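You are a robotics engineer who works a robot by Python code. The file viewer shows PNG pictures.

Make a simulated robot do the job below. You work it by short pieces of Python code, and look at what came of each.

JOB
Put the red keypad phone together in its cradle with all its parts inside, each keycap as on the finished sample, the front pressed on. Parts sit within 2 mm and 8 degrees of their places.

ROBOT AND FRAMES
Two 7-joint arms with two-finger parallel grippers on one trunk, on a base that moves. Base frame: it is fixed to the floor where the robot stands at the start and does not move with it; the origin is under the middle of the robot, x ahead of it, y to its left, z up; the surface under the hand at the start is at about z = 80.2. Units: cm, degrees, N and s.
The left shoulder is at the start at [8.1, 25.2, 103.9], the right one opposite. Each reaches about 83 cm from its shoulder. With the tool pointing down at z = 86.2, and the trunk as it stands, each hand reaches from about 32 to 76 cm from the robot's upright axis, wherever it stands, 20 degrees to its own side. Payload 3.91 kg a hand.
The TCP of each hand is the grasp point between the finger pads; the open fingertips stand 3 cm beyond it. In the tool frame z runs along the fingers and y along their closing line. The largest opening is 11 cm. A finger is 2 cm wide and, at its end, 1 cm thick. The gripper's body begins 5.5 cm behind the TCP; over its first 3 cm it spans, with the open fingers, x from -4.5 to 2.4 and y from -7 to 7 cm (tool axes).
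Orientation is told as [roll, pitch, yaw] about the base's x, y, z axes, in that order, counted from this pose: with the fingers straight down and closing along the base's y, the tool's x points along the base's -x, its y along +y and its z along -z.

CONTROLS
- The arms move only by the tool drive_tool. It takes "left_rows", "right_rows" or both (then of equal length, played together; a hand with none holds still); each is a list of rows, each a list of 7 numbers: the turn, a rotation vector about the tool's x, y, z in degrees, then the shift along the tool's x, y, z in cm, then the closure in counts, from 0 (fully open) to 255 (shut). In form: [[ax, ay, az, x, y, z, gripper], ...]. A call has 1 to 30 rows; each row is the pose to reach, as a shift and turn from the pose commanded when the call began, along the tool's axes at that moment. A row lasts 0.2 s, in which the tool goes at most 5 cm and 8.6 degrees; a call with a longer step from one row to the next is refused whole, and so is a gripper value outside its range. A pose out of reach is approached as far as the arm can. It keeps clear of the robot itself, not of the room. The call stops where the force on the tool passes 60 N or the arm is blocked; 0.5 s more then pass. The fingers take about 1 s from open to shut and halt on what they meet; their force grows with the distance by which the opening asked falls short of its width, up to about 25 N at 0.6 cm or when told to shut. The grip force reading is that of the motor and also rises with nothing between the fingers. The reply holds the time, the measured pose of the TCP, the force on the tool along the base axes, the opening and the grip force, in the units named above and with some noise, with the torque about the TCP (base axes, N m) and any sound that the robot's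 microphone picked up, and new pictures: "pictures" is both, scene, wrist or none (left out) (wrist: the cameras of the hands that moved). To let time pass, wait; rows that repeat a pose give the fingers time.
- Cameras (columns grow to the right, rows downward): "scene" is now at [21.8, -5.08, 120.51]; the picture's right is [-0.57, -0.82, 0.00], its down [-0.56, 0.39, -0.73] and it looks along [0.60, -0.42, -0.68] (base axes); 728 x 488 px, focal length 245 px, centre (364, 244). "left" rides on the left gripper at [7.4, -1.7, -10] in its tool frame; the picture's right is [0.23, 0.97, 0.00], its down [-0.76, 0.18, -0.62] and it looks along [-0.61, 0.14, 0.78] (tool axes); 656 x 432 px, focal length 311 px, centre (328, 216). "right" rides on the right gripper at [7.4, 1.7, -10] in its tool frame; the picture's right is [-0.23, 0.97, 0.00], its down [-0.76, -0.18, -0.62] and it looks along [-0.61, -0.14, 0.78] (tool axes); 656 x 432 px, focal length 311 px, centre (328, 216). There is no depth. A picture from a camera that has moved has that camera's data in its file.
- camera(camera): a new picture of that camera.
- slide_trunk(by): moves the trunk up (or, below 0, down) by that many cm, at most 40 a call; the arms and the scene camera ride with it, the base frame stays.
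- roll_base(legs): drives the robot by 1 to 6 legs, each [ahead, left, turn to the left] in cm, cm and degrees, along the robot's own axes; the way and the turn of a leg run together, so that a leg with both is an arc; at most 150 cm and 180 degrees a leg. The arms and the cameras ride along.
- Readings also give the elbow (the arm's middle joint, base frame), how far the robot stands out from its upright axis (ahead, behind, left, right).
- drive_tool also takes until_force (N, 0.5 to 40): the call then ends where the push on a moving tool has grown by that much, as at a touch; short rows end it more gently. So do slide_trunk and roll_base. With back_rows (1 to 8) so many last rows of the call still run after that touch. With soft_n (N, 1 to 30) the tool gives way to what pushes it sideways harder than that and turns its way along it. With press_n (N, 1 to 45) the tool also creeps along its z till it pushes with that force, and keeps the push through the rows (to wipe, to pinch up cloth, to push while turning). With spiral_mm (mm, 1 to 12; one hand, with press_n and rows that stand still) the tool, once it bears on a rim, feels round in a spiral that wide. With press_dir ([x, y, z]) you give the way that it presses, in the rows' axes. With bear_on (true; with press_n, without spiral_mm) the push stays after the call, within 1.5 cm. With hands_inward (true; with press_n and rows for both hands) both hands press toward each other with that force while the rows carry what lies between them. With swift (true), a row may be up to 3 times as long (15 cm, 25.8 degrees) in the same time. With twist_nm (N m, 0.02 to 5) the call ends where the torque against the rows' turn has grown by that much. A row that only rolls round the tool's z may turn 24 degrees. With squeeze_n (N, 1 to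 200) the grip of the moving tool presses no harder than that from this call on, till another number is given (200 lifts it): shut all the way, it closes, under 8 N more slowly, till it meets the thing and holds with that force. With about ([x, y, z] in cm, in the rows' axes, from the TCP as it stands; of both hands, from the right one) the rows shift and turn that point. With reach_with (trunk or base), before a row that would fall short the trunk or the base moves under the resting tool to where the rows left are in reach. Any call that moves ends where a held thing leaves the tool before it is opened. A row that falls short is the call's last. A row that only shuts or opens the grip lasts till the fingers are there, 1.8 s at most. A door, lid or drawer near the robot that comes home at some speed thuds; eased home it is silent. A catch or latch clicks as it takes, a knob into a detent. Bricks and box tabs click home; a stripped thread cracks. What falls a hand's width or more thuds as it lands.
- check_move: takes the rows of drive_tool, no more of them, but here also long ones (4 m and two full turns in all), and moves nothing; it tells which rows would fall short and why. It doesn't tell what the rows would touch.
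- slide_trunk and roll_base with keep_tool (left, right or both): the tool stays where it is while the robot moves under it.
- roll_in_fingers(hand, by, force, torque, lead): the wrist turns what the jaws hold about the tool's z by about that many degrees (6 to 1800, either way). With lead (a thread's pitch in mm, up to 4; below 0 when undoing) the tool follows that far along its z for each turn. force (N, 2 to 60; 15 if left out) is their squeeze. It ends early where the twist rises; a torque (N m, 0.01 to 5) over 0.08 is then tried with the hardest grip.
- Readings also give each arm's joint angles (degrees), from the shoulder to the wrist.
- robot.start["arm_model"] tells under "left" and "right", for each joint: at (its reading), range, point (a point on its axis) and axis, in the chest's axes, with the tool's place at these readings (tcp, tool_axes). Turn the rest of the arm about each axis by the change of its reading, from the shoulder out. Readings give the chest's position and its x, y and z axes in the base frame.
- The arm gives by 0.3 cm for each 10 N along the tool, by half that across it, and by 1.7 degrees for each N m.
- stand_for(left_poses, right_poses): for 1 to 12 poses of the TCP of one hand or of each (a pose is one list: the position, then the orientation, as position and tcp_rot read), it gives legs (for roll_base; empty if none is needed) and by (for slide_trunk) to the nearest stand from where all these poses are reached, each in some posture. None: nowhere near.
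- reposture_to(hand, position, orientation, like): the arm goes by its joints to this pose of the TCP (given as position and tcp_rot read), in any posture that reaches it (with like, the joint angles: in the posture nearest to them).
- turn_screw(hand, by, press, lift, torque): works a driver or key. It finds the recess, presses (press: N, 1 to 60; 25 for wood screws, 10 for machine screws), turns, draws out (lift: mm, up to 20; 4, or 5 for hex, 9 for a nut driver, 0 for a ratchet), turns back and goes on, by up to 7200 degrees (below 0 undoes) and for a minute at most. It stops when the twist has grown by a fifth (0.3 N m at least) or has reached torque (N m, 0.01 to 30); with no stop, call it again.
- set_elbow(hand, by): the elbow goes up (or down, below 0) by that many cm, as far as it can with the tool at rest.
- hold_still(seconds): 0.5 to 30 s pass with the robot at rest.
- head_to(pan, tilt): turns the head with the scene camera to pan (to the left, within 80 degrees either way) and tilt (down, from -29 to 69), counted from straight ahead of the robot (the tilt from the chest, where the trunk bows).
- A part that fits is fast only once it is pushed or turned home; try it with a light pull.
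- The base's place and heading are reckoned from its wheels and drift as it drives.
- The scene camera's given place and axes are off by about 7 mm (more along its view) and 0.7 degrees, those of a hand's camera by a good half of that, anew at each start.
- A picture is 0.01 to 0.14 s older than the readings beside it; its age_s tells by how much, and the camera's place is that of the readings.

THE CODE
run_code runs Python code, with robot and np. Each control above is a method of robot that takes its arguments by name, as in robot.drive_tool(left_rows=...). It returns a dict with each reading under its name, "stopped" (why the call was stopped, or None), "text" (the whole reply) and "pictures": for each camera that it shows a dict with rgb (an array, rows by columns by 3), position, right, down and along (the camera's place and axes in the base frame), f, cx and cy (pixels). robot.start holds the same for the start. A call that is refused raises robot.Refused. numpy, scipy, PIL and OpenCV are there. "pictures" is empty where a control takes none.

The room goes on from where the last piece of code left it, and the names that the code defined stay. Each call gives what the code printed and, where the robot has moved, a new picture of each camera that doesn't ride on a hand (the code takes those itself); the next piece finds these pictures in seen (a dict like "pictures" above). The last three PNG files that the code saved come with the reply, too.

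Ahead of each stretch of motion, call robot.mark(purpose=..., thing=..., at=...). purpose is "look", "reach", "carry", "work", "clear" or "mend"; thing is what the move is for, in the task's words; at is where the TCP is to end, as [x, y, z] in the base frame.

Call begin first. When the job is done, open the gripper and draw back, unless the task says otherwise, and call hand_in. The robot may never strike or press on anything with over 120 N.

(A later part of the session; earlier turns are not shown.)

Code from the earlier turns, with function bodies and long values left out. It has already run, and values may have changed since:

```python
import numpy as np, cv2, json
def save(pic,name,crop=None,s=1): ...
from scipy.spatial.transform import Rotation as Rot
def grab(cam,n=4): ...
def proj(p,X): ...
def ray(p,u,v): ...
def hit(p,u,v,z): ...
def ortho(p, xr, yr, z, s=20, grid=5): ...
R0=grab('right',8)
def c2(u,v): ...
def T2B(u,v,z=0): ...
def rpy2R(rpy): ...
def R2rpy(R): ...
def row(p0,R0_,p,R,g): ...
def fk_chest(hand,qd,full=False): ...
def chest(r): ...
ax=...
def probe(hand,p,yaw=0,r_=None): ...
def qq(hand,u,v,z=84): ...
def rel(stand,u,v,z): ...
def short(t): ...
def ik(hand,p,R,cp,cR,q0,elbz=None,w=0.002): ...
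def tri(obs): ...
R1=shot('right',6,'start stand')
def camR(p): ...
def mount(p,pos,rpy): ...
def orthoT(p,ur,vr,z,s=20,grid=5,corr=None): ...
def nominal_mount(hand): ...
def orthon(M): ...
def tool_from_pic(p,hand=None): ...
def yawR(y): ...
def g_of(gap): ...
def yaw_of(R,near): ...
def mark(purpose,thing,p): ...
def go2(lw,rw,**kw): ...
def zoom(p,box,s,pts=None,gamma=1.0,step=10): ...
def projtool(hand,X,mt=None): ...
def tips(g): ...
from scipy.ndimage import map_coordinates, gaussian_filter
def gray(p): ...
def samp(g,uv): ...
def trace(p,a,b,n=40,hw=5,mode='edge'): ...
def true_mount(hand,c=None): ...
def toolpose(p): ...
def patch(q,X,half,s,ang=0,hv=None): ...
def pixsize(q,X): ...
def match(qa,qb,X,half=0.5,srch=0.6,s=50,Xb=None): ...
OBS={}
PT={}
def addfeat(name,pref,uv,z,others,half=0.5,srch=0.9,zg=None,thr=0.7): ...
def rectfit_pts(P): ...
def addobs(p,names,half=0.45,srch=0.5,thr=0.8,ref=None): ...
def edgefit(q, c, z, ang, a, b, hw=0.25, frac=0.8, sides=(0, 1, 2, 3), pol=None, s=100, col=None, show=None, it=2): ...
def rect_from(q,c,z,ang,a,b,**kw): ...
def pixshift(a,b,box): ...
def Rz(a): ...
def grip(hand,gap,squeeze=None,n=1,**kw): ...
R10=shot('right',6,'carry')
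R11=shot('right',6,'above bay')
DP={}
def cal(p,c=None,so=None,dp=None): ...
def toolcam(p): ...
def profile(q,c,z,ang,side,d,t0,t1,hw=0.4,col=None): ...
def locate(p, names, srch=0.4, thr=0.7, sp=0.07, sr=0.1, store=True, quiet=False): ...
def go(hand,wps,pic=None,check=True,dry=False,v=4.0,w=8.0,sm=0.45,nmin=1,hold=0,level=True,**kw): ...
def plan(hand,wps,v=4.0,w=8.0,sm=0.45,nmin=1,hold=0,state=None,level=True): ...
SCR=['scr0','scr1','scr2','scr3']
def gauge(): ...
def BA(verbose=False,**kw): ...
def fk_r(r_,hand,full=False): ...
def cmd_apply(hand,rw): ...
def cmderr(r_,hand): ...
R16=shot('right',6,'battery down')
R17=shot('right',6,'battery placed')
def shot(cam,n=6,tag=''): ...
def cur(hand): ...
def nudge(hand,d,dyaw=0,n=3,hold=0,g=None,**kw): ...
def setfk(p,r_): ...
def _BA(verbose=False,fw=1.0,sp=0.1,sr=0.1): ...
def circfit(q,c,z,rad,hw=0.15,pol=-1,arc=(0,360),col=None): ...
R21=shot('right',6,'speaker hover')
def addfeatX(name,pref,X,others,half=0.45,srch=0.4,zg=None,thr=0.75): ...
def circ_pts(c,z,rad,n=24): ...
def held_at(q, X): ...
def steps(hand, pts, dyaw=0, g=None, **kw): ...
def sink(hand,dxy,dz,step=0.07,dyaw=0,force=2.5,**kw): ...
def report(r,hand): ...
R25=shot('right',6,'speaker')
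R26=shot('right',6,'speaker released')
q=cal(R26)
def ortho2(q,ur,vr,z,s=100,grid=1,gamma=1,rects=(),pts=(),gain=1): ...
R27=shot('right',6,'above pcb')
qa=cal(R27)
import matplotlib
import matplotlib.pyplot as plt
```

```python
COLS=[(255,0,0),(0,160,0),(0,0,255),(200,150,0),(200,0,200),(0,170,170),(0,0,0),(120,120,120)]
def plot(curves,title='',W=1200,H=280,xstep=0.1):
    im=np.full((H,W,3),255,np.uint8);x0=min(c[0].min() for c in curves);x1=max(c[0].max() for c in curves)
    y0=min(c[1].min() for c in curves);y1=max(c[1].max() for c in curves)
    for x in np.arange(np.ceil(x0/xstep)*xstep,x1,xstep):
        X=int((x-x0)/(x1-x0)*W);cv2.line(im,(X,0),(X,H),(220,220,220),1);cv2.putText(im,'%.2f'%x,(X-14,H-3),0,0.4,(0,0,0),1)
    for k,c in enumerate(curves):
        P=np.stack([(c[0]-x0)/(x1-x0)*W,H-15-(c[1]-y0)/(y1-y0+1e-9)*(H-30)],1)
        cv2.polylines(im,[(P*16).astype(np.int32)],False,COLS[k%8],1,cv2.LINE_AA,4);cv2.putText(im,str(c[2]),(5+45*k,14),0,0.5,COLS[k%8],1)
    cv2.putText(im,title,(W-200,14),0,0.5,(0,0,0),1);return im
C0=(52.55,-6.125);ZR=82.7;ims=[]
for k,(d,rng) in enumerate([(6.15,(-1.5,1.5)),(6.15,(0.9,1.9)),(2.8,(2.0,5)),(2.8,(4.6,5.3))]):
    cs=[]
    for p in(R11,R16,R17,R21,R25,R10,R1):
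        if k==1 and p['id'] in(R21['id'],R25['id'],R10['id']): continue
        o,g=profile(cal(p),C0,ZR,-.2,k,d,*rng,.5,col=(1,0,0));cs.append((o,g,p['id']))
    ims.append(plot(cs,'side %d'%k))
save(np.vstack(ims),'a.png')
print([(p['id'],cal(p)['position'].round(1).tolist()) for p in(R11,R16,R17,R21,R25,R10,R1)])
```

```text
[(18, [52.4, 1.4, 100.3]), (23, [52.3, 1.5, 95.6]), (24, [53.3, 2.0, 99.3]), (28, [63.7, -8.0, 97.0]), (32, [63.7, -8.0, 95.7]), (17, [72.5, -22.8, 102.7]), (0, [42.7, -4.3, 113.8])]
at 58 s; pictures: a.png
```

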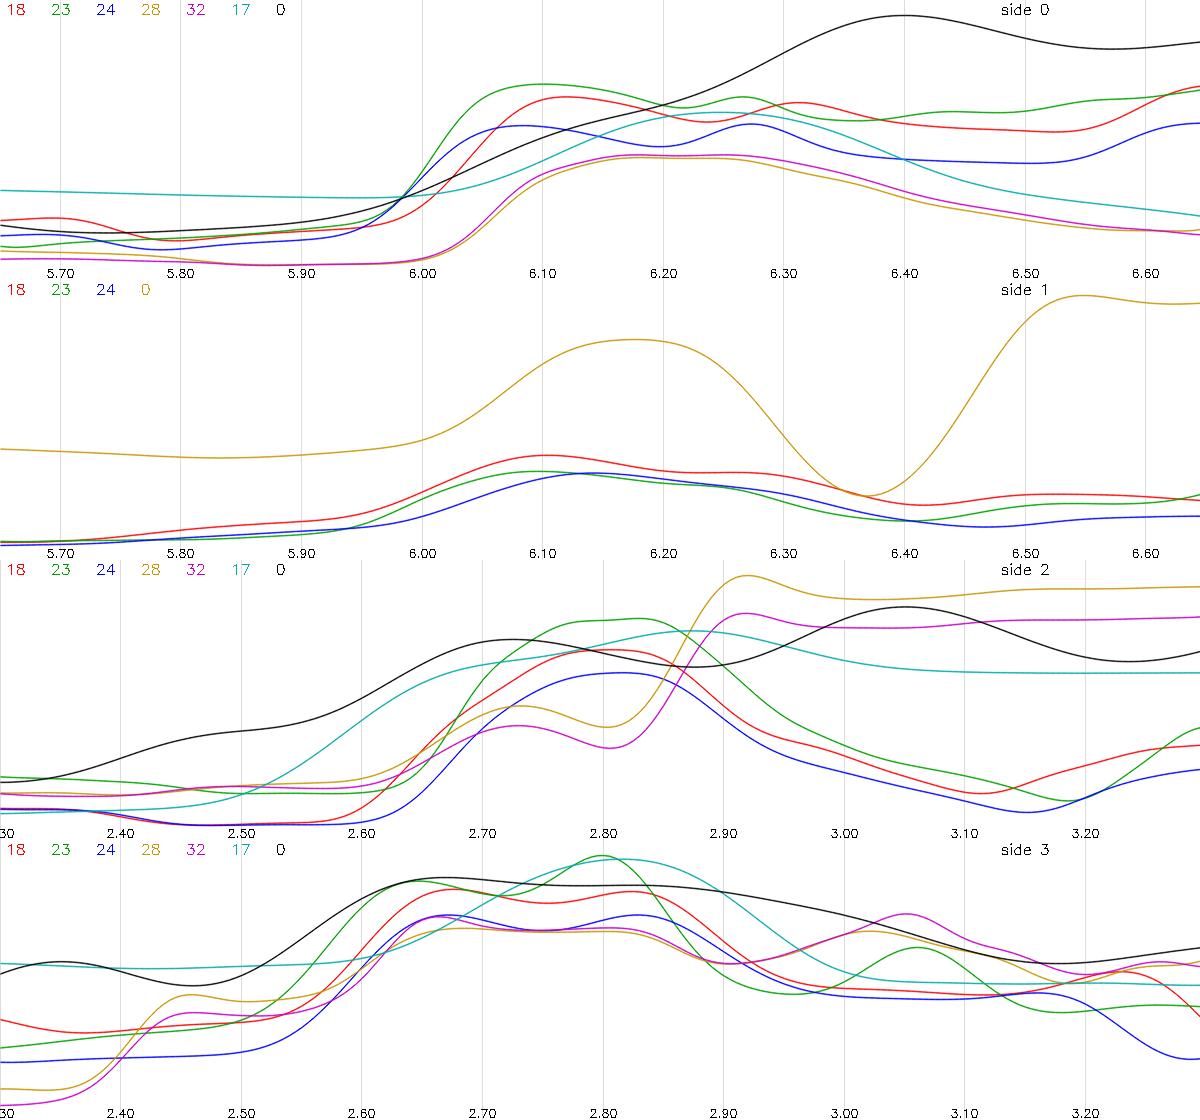

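```python
def edgepos(o,g,lo,hi,pol):
    d=np.gradient(gaussian_filter(g,2))*pol;m=(o>lo)&(o<hi);return o[m][d[m].argmax()]
for p in(R11,R16,R17,R1,R27):
    ts=np.arange(-5,5.1,1.);e=[edgepos(*profile(cal(p),C0,82.64,-.2,2,2.65,t-.5,t+.5,.3,col=(1,-.5,-.5)),2.5,2.78,1) for t in ts]
    print(p['id'],np.round(e,3),np.degrees(np.polyfit(ts,e,1)[0]).round(2))
for p in(R1,):
    e=[edgepos(*profile(cal(p),C0,82.64,-.2,3,2.65,t-.5,t+.5,.3,col=(1,-.5,-.5)),2.45,2.78,1) for t in ts]
    print(p['id'],np.round(e,3),-np.degrees(np.polyfit(ts,e,1)[0]).round(2))
Dm=np.array([[PT['d%d%d'%(i,j)] for j in range(3)] for i in range(5)]);print(Dm.mean((0,1)),np.diff(Dm,axis=0).mean((0,1)),np.diff(Dm,axis=1).mean((0,1)))
q=cal(R27);print(q['position'])
for z in(81.0,81.05): print(z,rect_from(q,(52.2,11.4),z,0,6.0,2.6,hw=.2,pol=-1,col=(-.5,1,-.5)))
print(rect_from(cal(R1),(52.2,11.4),81.0,0,6.0,2.6,hw=.25,pol=-1,col=(-.5,1,-.5),sides=(0,2,3),frac=.6))
save(zoom(R27,(245,5,385,150),8,gamma=.8),'a.png')
```

```text
18 [2.63  2.63  2.63  2.645 2.65  2.635 2.645 2.64  2.625 2.635 2.63 ] -0.01
23 [2.655 2.655 2.655 2.655 2.655 2.655 2.66  2.65  2.655 2.66  2.66 ] 0.02
24 [2.65  2.645 2.65  2.655 2.65  2.65  2.655 2.655 2.65  2.64  2.65 ] -0.01
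0 [2.635 2.63  2.605 2.62  2.51  2.505 2.515 2.61  2.625 2.51  2.61 ] -0.29
34 [2.66  2.68  2.675 2.66  2.665 2.65  2.665 2.67  2.69  2.775 2.595] 0.06
0 [2.61  2.61  2.455 2.455 2.63  2.645 2.64  2.605 2.63  2.455 2.59 ] -0.06
[49.59336885 11.39096684 80.99510499] [-1.32529342  0.00602132 -0.0006272 ] [-0.00578171 -1.72324831 -0.00028319]
[59.76870971  9.40418178 99.1949914 ]
81.0 (array([52.149, 11.382]), np.float64(-0.19274257629208486), {0: (5.988, -0.03, 0.002), 1: (6.09, -0.3, 0.003), 2: (2.611, -0.17, 0.006), 3: (2.647, -0.22, 0.004)})
81.05 (array([52.17 , 11.376]), np.float64(-0.19973267801486455), {0: (5.992, -0.03, 0.002), 1: (6.052, -0.24, 0.003), 2: (2.599, -0.19, 0.007), 3: (2.647, -0.22, 0.004)})
(array([52.186 , 11.3835]), np.float64(-0.02022634660213177), {0: (5.986, 0.22, 0.016), 2: (2.626, 0.25, 0.012), 3: (2.659, -0.31, 0.005)})
at 58 s; pictures: a.png
```

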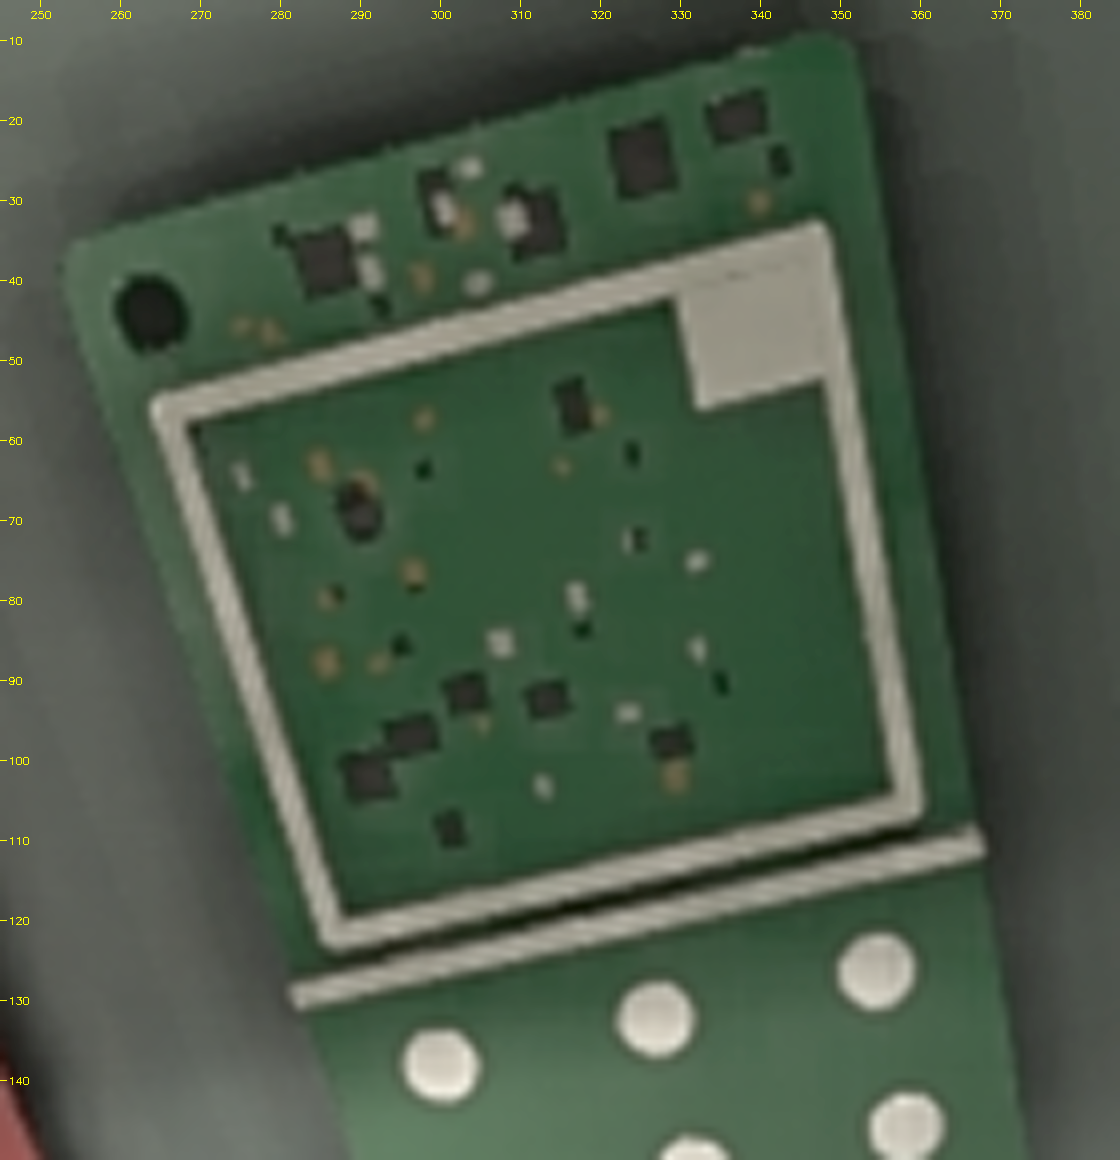

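```python
PCBF=[n for n in OBS if (n[0]=='d' and len(n)==3) or n.startswith('pc')]
r=go('right',[(52.45,11.385,85.0,179.8,6.0,1.5),(52.45,11.385,84.1,179.8,6.0,.4)],pic=R27,sm=.3,hold=1,until_force=4)
R28=shot('right',6,'at pcb');locate(R28,PCBF+['ris_s','scr1'])
q=cal(R28);print(q['tp'],R2rpy(q['R']))
save(zoom(R28,(200,0,500,280),4,gamma=.8,step=20),'a.png')
```

```text
right t=60.8 p=[52.77 11.4  84.22] rpy=[-0.08 -0.26] yaw=179.80 gap=6.41 gf=0.1 F=[ 0.3 -0.5  0.5] el=[ 63. -18. 106.] q=[129, -4, -95, 93, 95, -84, -64] 
   raw move err [ 0.285 -0.055  0.112] -0.0 reading-cam [ 0.01 -0.05  0.03] rows 7
located 35 dp [-0.068  0.006 -0.009 -0.048 -0.105 -0.016] n 21 rms 0.13 []
[52.70592551 11.40900155 84.21296454] [ -0.02970643  -0.15160227 179.78101537]
at 61 s; pictures: scene, a.png
```

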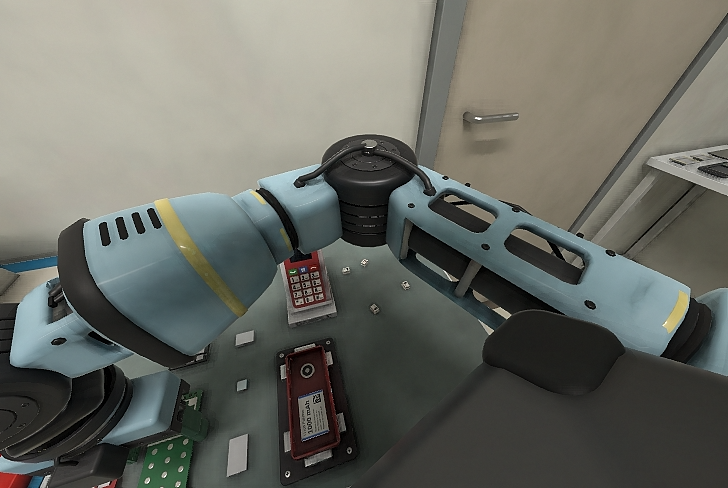

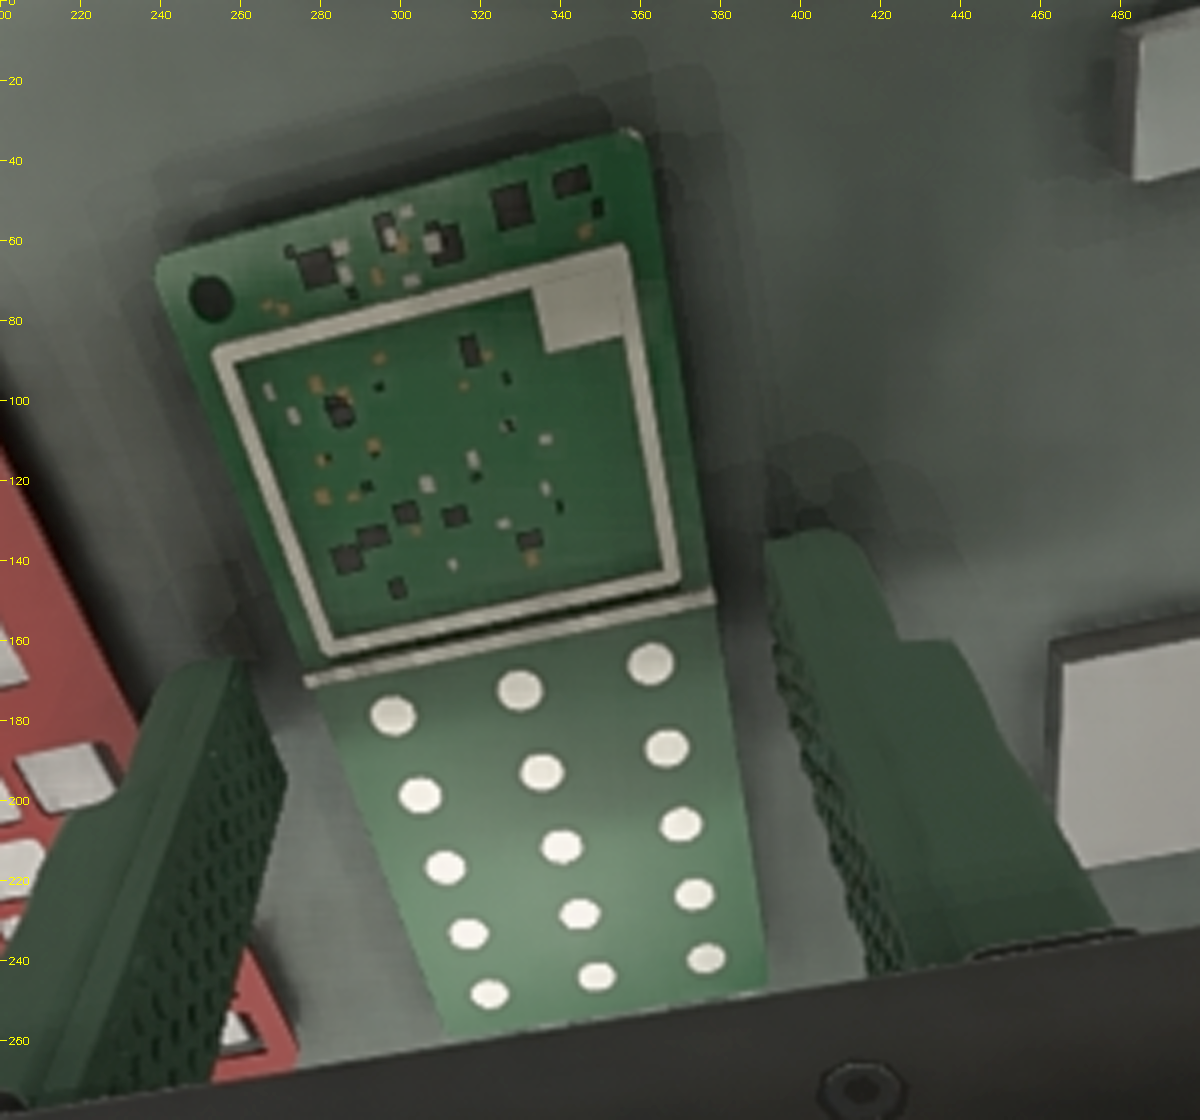

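```python
BA(0)
q=cal(R28);print(q['tp'],np.mean([PT[n][2] for n in PCBF if n[0]=='d']),[PT[n][2].round(3) for n in PCBF if n[0]=='p'])
d=np.array([52.45,11.385,83.99])-q['tp']
r=steps('right',[d*.35,d*.75,d,d],until_force=3)
R29=shot('right',6,'at pcb');locate(R29,PCBF+['ris_s','scr1'])
q=cal(R29);print(q['tp'],R2rpy(q['R']))
```

```text
R [ 0.138  0.237 -0.833 -0.015 -0.376 -0.145] sd [0.017 0.025 0.036 0.055 0.054 0.05 ]
L [ 0.  0.  0. -0. -0. -0.] sd [0.3 0.3 0.6 0.5 0.5 0.5]
stands [-0.256  0.248  0.016  0.    -0.    -0.   ] fing [ 0.956 -0.964  0.097  1.    -1.    -0.   ]
z groups {'b_in': (82.05, 0.046), 'batt': (80.729, 0.093), 'dome': (81.015, 0.048), 'front': (80.963, 0.061), 'key': (81.068, 0.051), 'pcb': (81.08, 0.052), 'ris': (80.856, 0.046), 'scr': (81.093, 0.044)}
rms {0: 0.1, 1: 0.06, 4: 0.05, 6: 0.1, 9: 0.06, 11: 0.11, 13: 0.04, 14: 0.03, 15: 0.03, 17: 0.14, 18: 0.07, 19: 0.1, 20: 0.09, 21: 0.1, 22: 0.03, 23: 0.04, 24: 0.11, 25: 0.04, 28: 0.08, 29: 0.05, 30: 0.1, 31: 0.07, 32: 0.05, 33: 0.06, 34: 0.06, 35: 0.07}
gauge shift [-0.047 -0.032 -0.015] 0.033
[52.70247715 11.39960498 84.20607433] 80.99988531763253 [np.float64(81.198), np.float64(81.055), np.float64(81.066), np.float64(81.071)]
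right t=61.8 p=[52.58 11.38 83.98] rpy=[-0.1 -0.2] yaw=179.70 gap=6.04 gf=0.1 F=[-0.5  0.4 -1.2] el=[ 63. -18. 106.] q=[128, -4, -95, 94, 94, -84, -64] 
   fk moved [-0.197 -0.023 -0.247] -0.09 asked [-0.252 -0.015 -0.216] 0
located 36 dp [-0.122 -0.003  0.018  0.018 -0.026  0.108] n 21 rms 0.18 [('ris_s', [0.0, -1.0])]
[52.45492057 11.37776802 83.9935191 ] [ -0.11782239  -0.17648492 179.81297049]
at 62 s; pictures: scene
```

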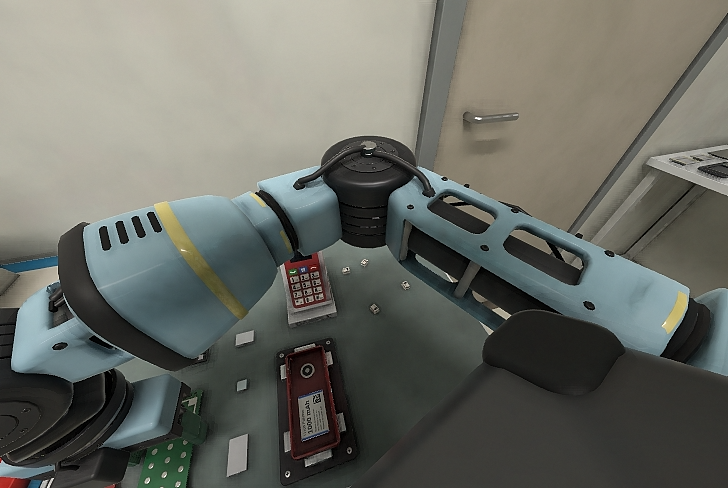

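```python
r=grip('right',0,12)
R30=shot('right',6,'pcb held');locate(R30,PCBF,store=False)
q=cal(R30);print(q['tp'],R2rpy(q['R']))
save(zoom(R30,(200,0,500,280),4,gamma=.8,step=20),'a.png')
```

```text
right t=62.8 p=[52.58 11.38 83.97] rpy=[-0.1 -0.2] yaw=179.71 gap=5.22 gf=12.1 F=[ 0.4 -0.3  0.1] el=[ 63. -18. 106.] q=[128, -4, -95, 94, 94, -84, -64] 
   extra: {'right_mean force': [0.0, 0.08, -0.44]}
located 37 dp [-0.125  0.001 -0.004  0.011  0.002  0.113] n 19 rms 0.09 []
[52.45154348 11.38173164 83.9706376 ] [ -0.10839267  -0.20307584 179.81873391]
at 63 s; pictures: scene, a.png
```

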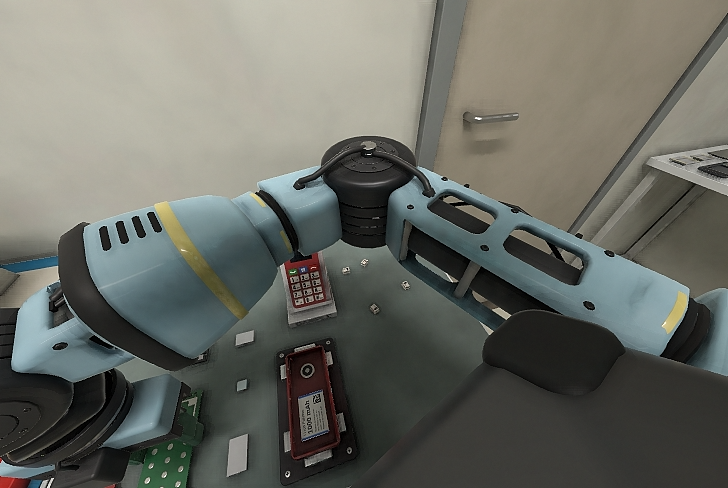

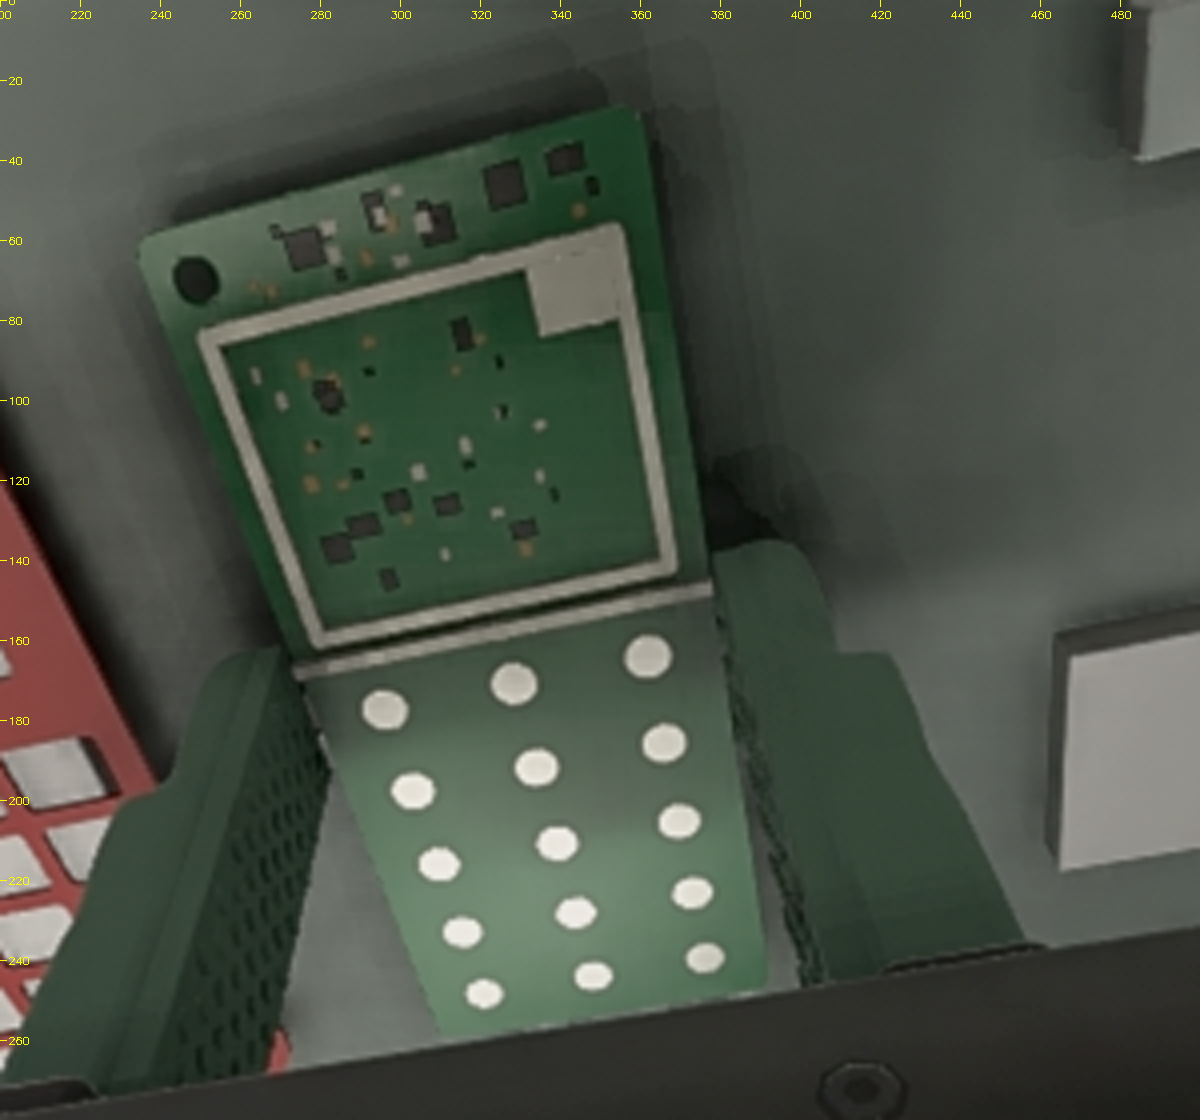

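```python
ims=[]
for k,(d,rng) in enumerate([(6.0,(-1.8,1.8)),(6.0,(-1.8,1.0)),(2.6,(2,5)),(2.6,(2,5))]):
    cs=[]
    for p in(R27,R28,R29,R1):
        o,g=profile(cal(p),(52.17,11.383),81.0,-.2,k,d,*rng,.3,col=(.3,.59,.11));cs.append((o,g,p['id']))
    ims.append(plot(cs,'side %d'%k,H=220,xstep=.05))
save(np.vstack(ims),'c.png')
mark('carry','circuit board',(52.85,-6.11,85.8))
r=go('right',[(52.45,11.38,86,179.8,None,1.2),(52.6,8,87.3,179.8,None,3),(52.83,-5.5,87.3,179.8,None,3),(52.83,-6.107,86.6,179.8,None,.8)],pic=R30,hold=2)
R31=shot('right',6,'pcb hover');print(locate(R31,SCR+['ris_s','ris_b']))
print(cal(R31)['tp'],R2rpy(cal(R31)['R']))
save(zoom(R31,(170,0,490,290),4,gamma=.8,step=20),'a.png')
```

```text
right t=65.4 p=[52.59 -6.06 86.6 ] rpy=[ 0.13 -0.2 ] yaw=179.70 gap=5.22 gf=12.1 F=[0.  0.  0.7] el=[ 67. -33. 108.] q=[132, 24, -93, 129, 96, -86, -57] 
   extra: {'right_mean force': [0.18, 0.09, -0.5]}
   raw move err [-0.367  0.05  -0.002] -0.1 reading-cam [0.06 0.04 0.02] rows 13
located 38 dp [-0.023  0.055 -0.053  0.008 -0.036  0.027] n 3 rms 0.06 []
['scr1', 'scr2', 'ris_s']
[52.56567496 -6.00369586 86.5495974 ] [  0.12128494  -0.16334083 179.72637393]
at 65 s; pictures: scene, c.png, a.png
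```

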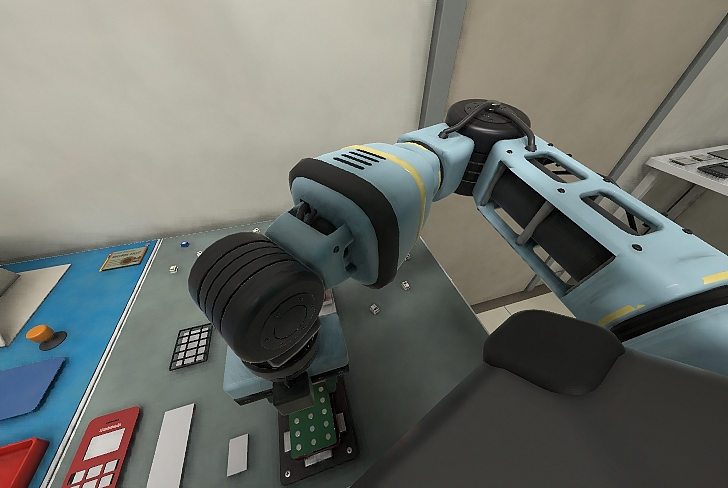

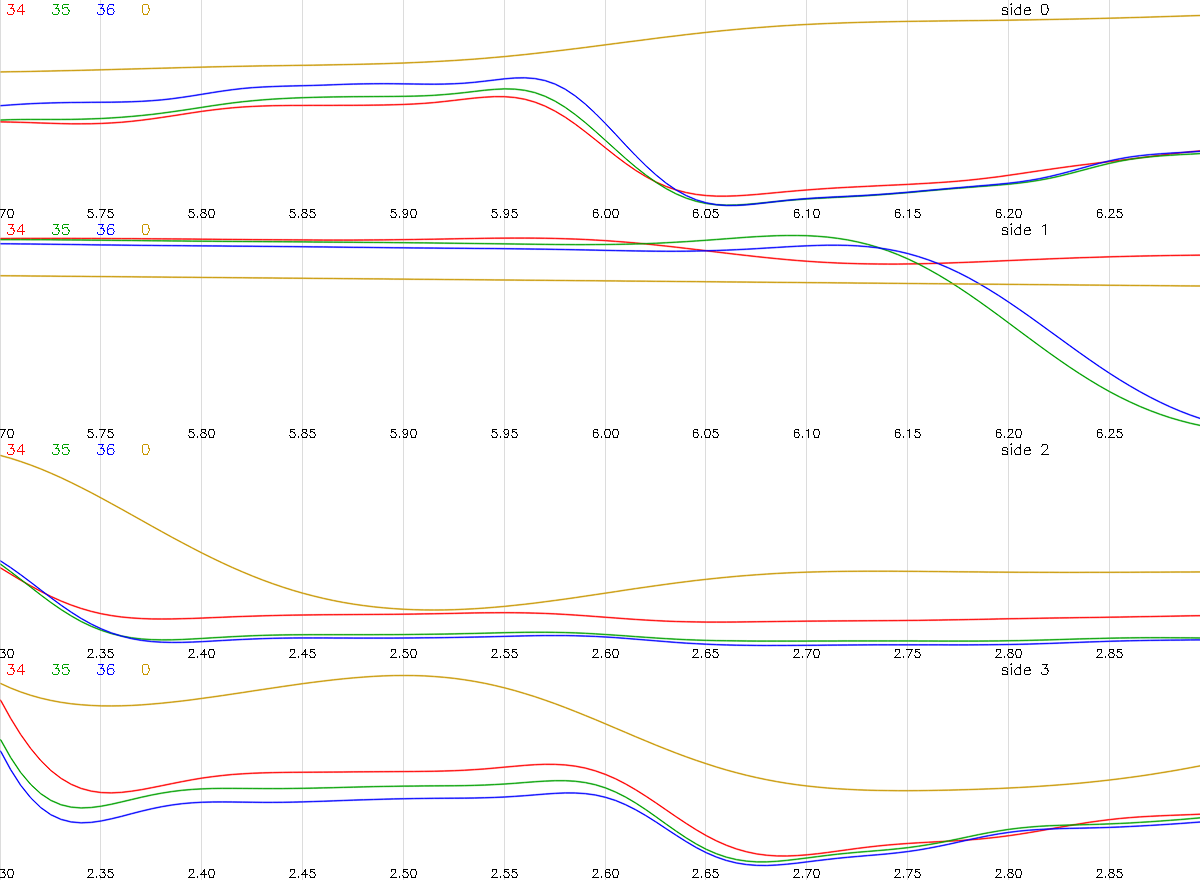

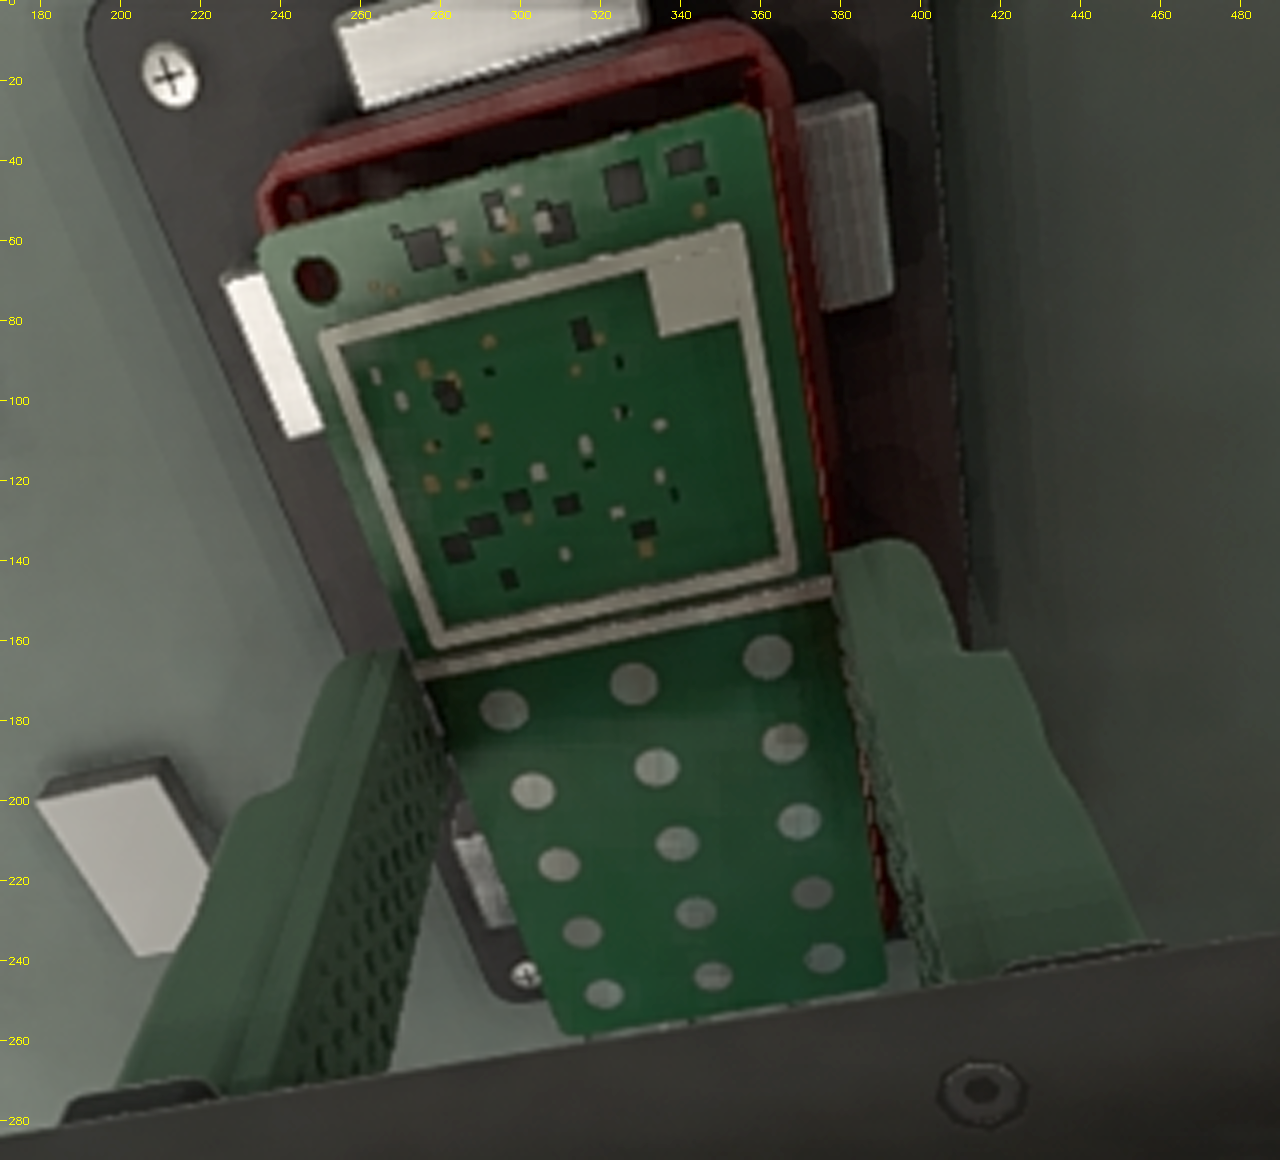

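```python
def inhand(p,pref,names,thr=.8,srch=.25):
    # pose of the tool in the object's own (pick-time) frame
    q0=cal(pref);f=dict(p);f['id']=9999;f['tp']=(q0['tp'],q0['R']);f['stand']=1
    locate(f,names,srch=srch,thr=thr,sp=1.,sr=3.,store=False,quiet=True);q=cal(f);d=DP.pop(9999);return q['tp'],q['R'],d
def carried(p,ih,X):
    q=cal(p);return q['tp']+q['R']@ih[1].T@(np.array(X,float)-ih[0]), Rot.from_matrix(q['R']@ih[1].T).as_rotvec(degrees=True)
ih=inhand(R31,R30,PCBF);print('slip',ih[2].round(3))
PC=np.array([52.145,11.383,80.86]);X,rv=carried(R31,ih,PC);print(X,rv)
d=np.array([52.55,-6.107,82.64+.22])-X
r=steps('right',[d*[.35,.35,.2],d*[.75,.75,.5],d*[1,1,.8],d,d],dyaw=-rv[2],until_force=3)
R32=shot('right',6,'pcb hover');print(locate(R32,SCR+['ris_s','ris_b']))
ih=inhand(R32,R30,PCBF);X,rv=carried(R32,ih,PC);print('slip',ih[2].round(3),X,rv)
save(np.hstack([ortho2(cal(R32),(53,60.5),(-10,-2),82.64,80,gamma=.7,gain=1.3,rects=[(52.55,-6.107,-.2,6.04,2.638)]),ortho2(cal(R32),(45,52.5),(-10,-2),82.64,80,gamma=.7,gain=1.3,rects=[(52.55,-6.107,-.2,6.04,2.638)])]),'a.png')
save(zoom(R32,(200,0,400,120),6,gamma=.7,step=20),'b.png')
```

```text
slip [-0.003 -0.001 -0.001  0.    -0.007  0.03 ]
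[52.26352793 -6.01312359 83.44018632] [-0.22985559 -0.03147828 -0.12199218]
right t=66.6 p=[52.97 -6.22 86.11] rpy=[ 0.06 -0.2 ] yaw=179.71 gap=5.22 gf=11.5 F=[ 0.2  0.1 -0.2] el=[ 67. -34. 107.] q=[131, 24, -93, 129, 95, -86, -58] 
   fk moved [ 0.382 -0.163 -0.497] 0.01 asked [ 0.286 -0.094 -0.58 ] 0.12
located 39 dp [-0.004  0.034 -0.09  -0.01   0.013 -0.079] n 3 rms 0.07 []
['scr1', 'scr2', 'ris_s']
slip [-0.002 -0.005 -0.003  0.082  0.014  0.034] [52.66329838 -6.1939069  82.90735891] [-0.26487014 -0.00505268 -0.21966395]
at 67 s; pictures: scene, a.png, b.png
```

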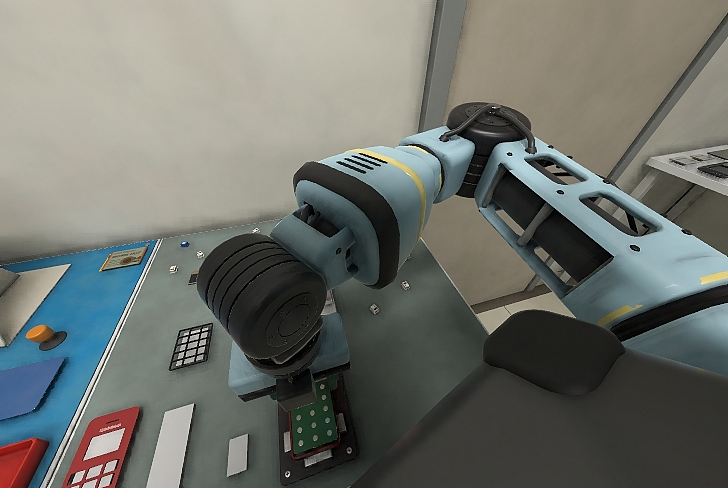

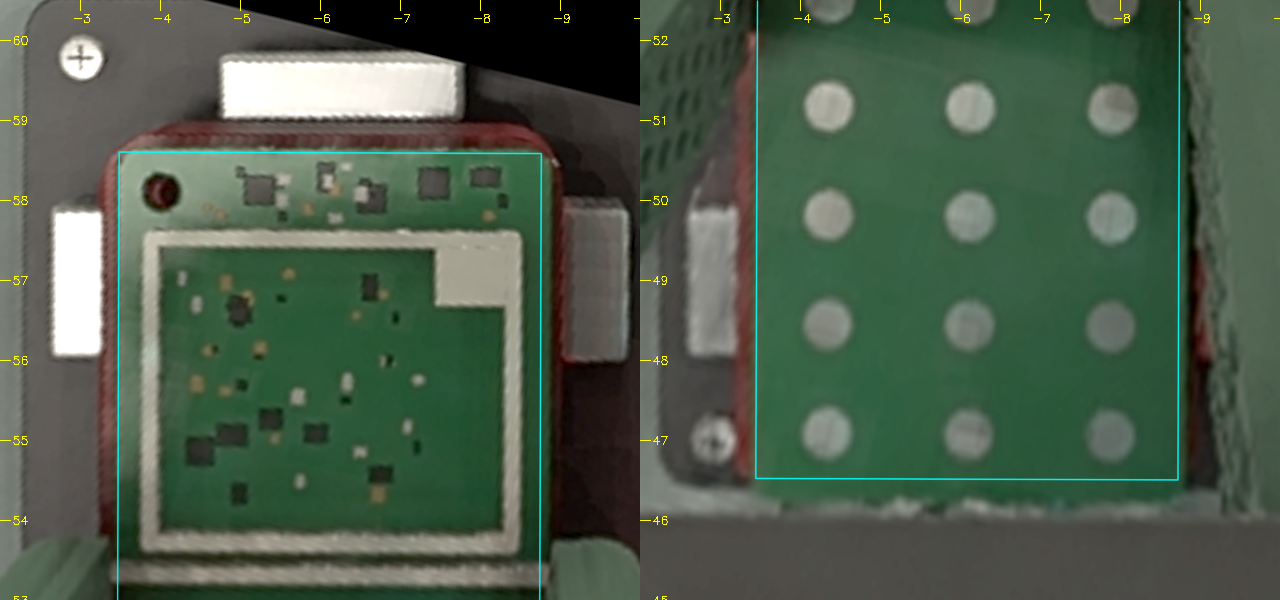

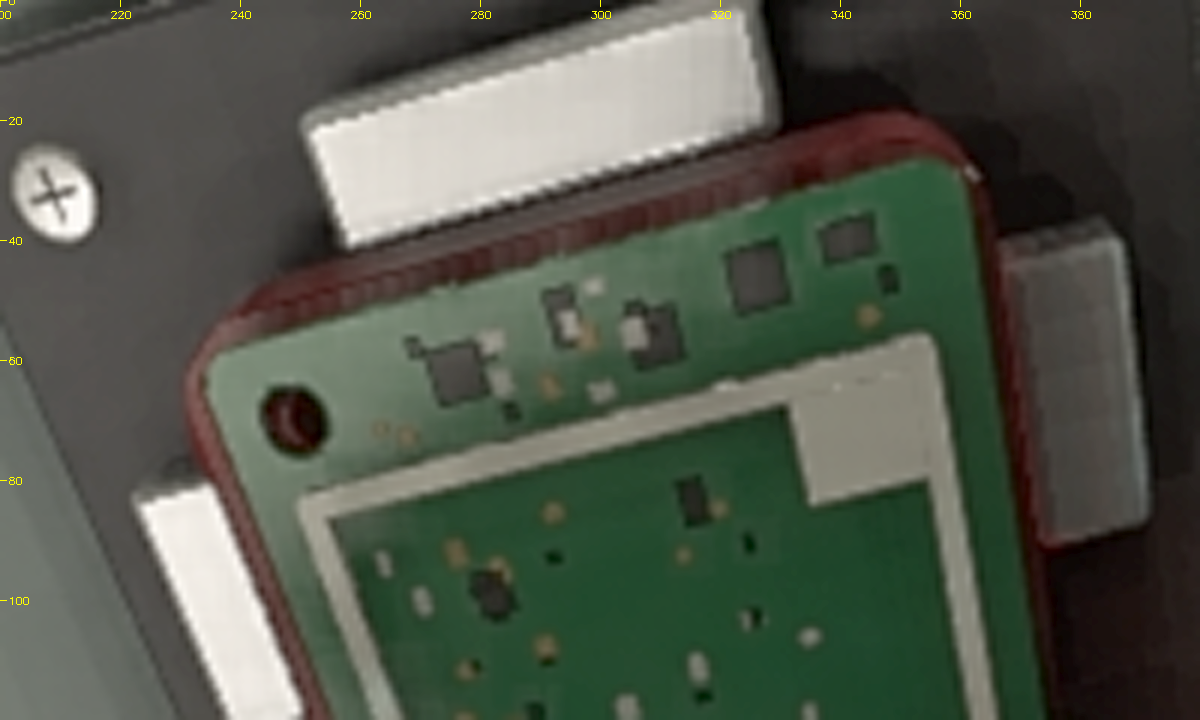

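```python
def pcb_look(tag):
    p=shot('right',6,tag);locate(p,SCR+['ris_s','ris_b'])
    ih=inhand(p,R30,PCBF);X,rv=carried(p,ih,PC);print('slip',ih[2].round(3),'board',X.round(3),rv.round(2),'err',(X-[52.55,-6.107,82.64]).round(3));return p,X,rv
d=np.array([52.55,-6.107,82.64+.11])-X
r=steps('right',[d*.3,d*.7,d,d],dyaw=-rv[2],until_force=3)
R33,X,rv=pcb_look('pcb')
save(zoom(R33,(200,0,400,120),6,gamma=.7,step=20),'b.png')
```

```text
right t=67.6 p=[52.83 -6.14 85.95] rpy=[ 0.16 -0.22] yaw=179.71 gap=5.22 gf=11.8 F=[ 0.5 -1.2  0.3] el=[ 67. -33. 107.] q=[131, 24, -94, 129, 95, -86, -57] 
   fk moved [-0.139  0.08  -0.156] 0.0 asked [-0.113  0.087 -0.157] 0.22
located 40 dp [ 0.006  0.1   -0.032  0.021 -0.02  -0.048] n 3 rms 0.05 []
slip [-0.001 -0.005 -0.001  0.061  0.008  0.037] board [52.533 -6.051 82.808] [-0.31 -0.01 -0.19] err [-0.017  0.056  0.168]
at 68 s; pictures: scene, b.png
```

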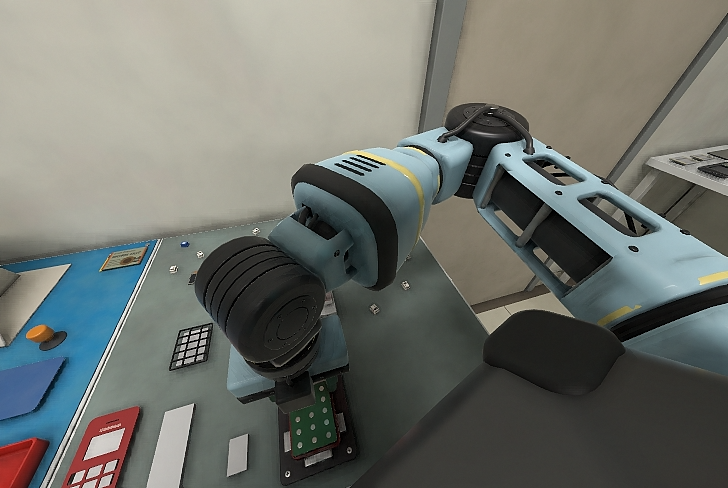

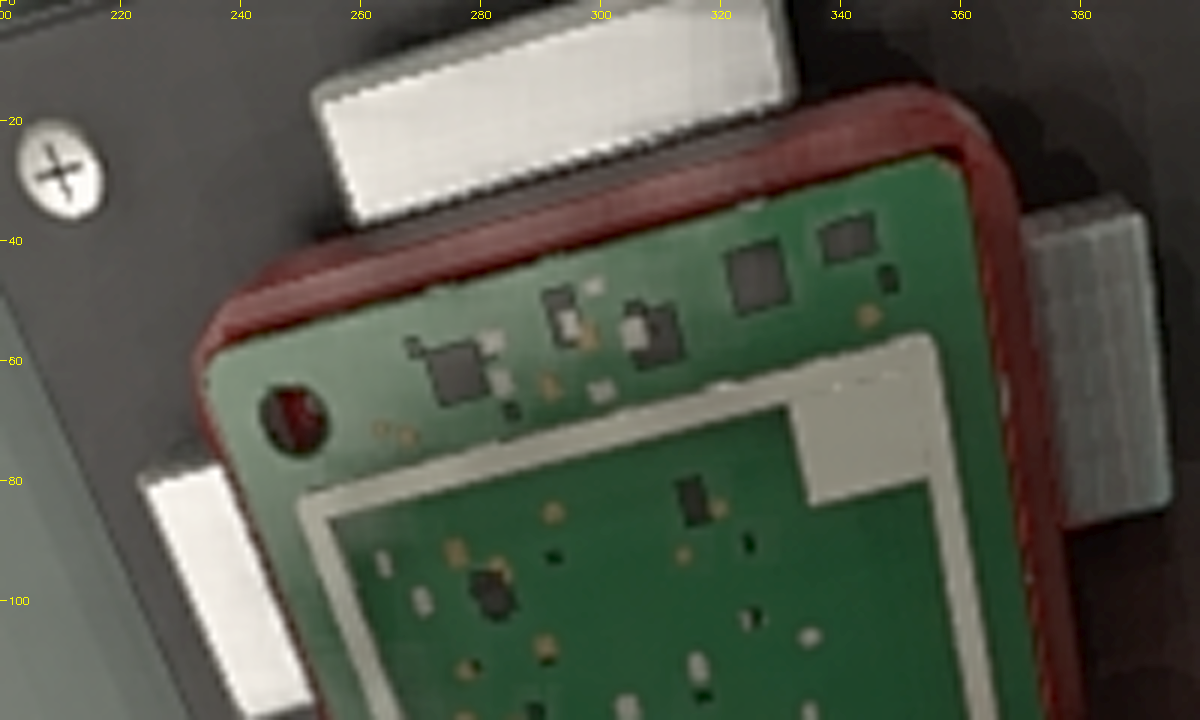

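```python
ims=[]
for k,d_,rng in [(0,6.1,(-1.8,1.8)),(2,2.75,(3.5,5.2)),(2,2.75,(-5.5,-2.0)),(3,2.75,(3.0,5.2))]:
    cs=[]
    for p in(R21,R25,R31,R32,R33):
        o,g=profile(cal(p),(52.55,-6.107),82.64,-.2,k,d_,*rng,.45,col=(.3,.59,.11));cs.append((o,g,p['id']))
    o,g=profile(cal(R33),(52.55,-6.107),82.64,-.2,k,d_,*rng,.45,col=(1,-1,0));cs.append((o,g+60,'r-g'))
    ims.append(plot(cs,'side %d'%k,H=260,xstep=.05))
save(np.vstack(ims),'c.png');print(cal(R33)['position'])
save(zoom(R33,(100,0,500,290),3,gamma=.7,step=20),'b.png')
```

```text
[60.51752102 -7.99560754 96.71486555]
at 68 s; pictures: c.png, b.png
```

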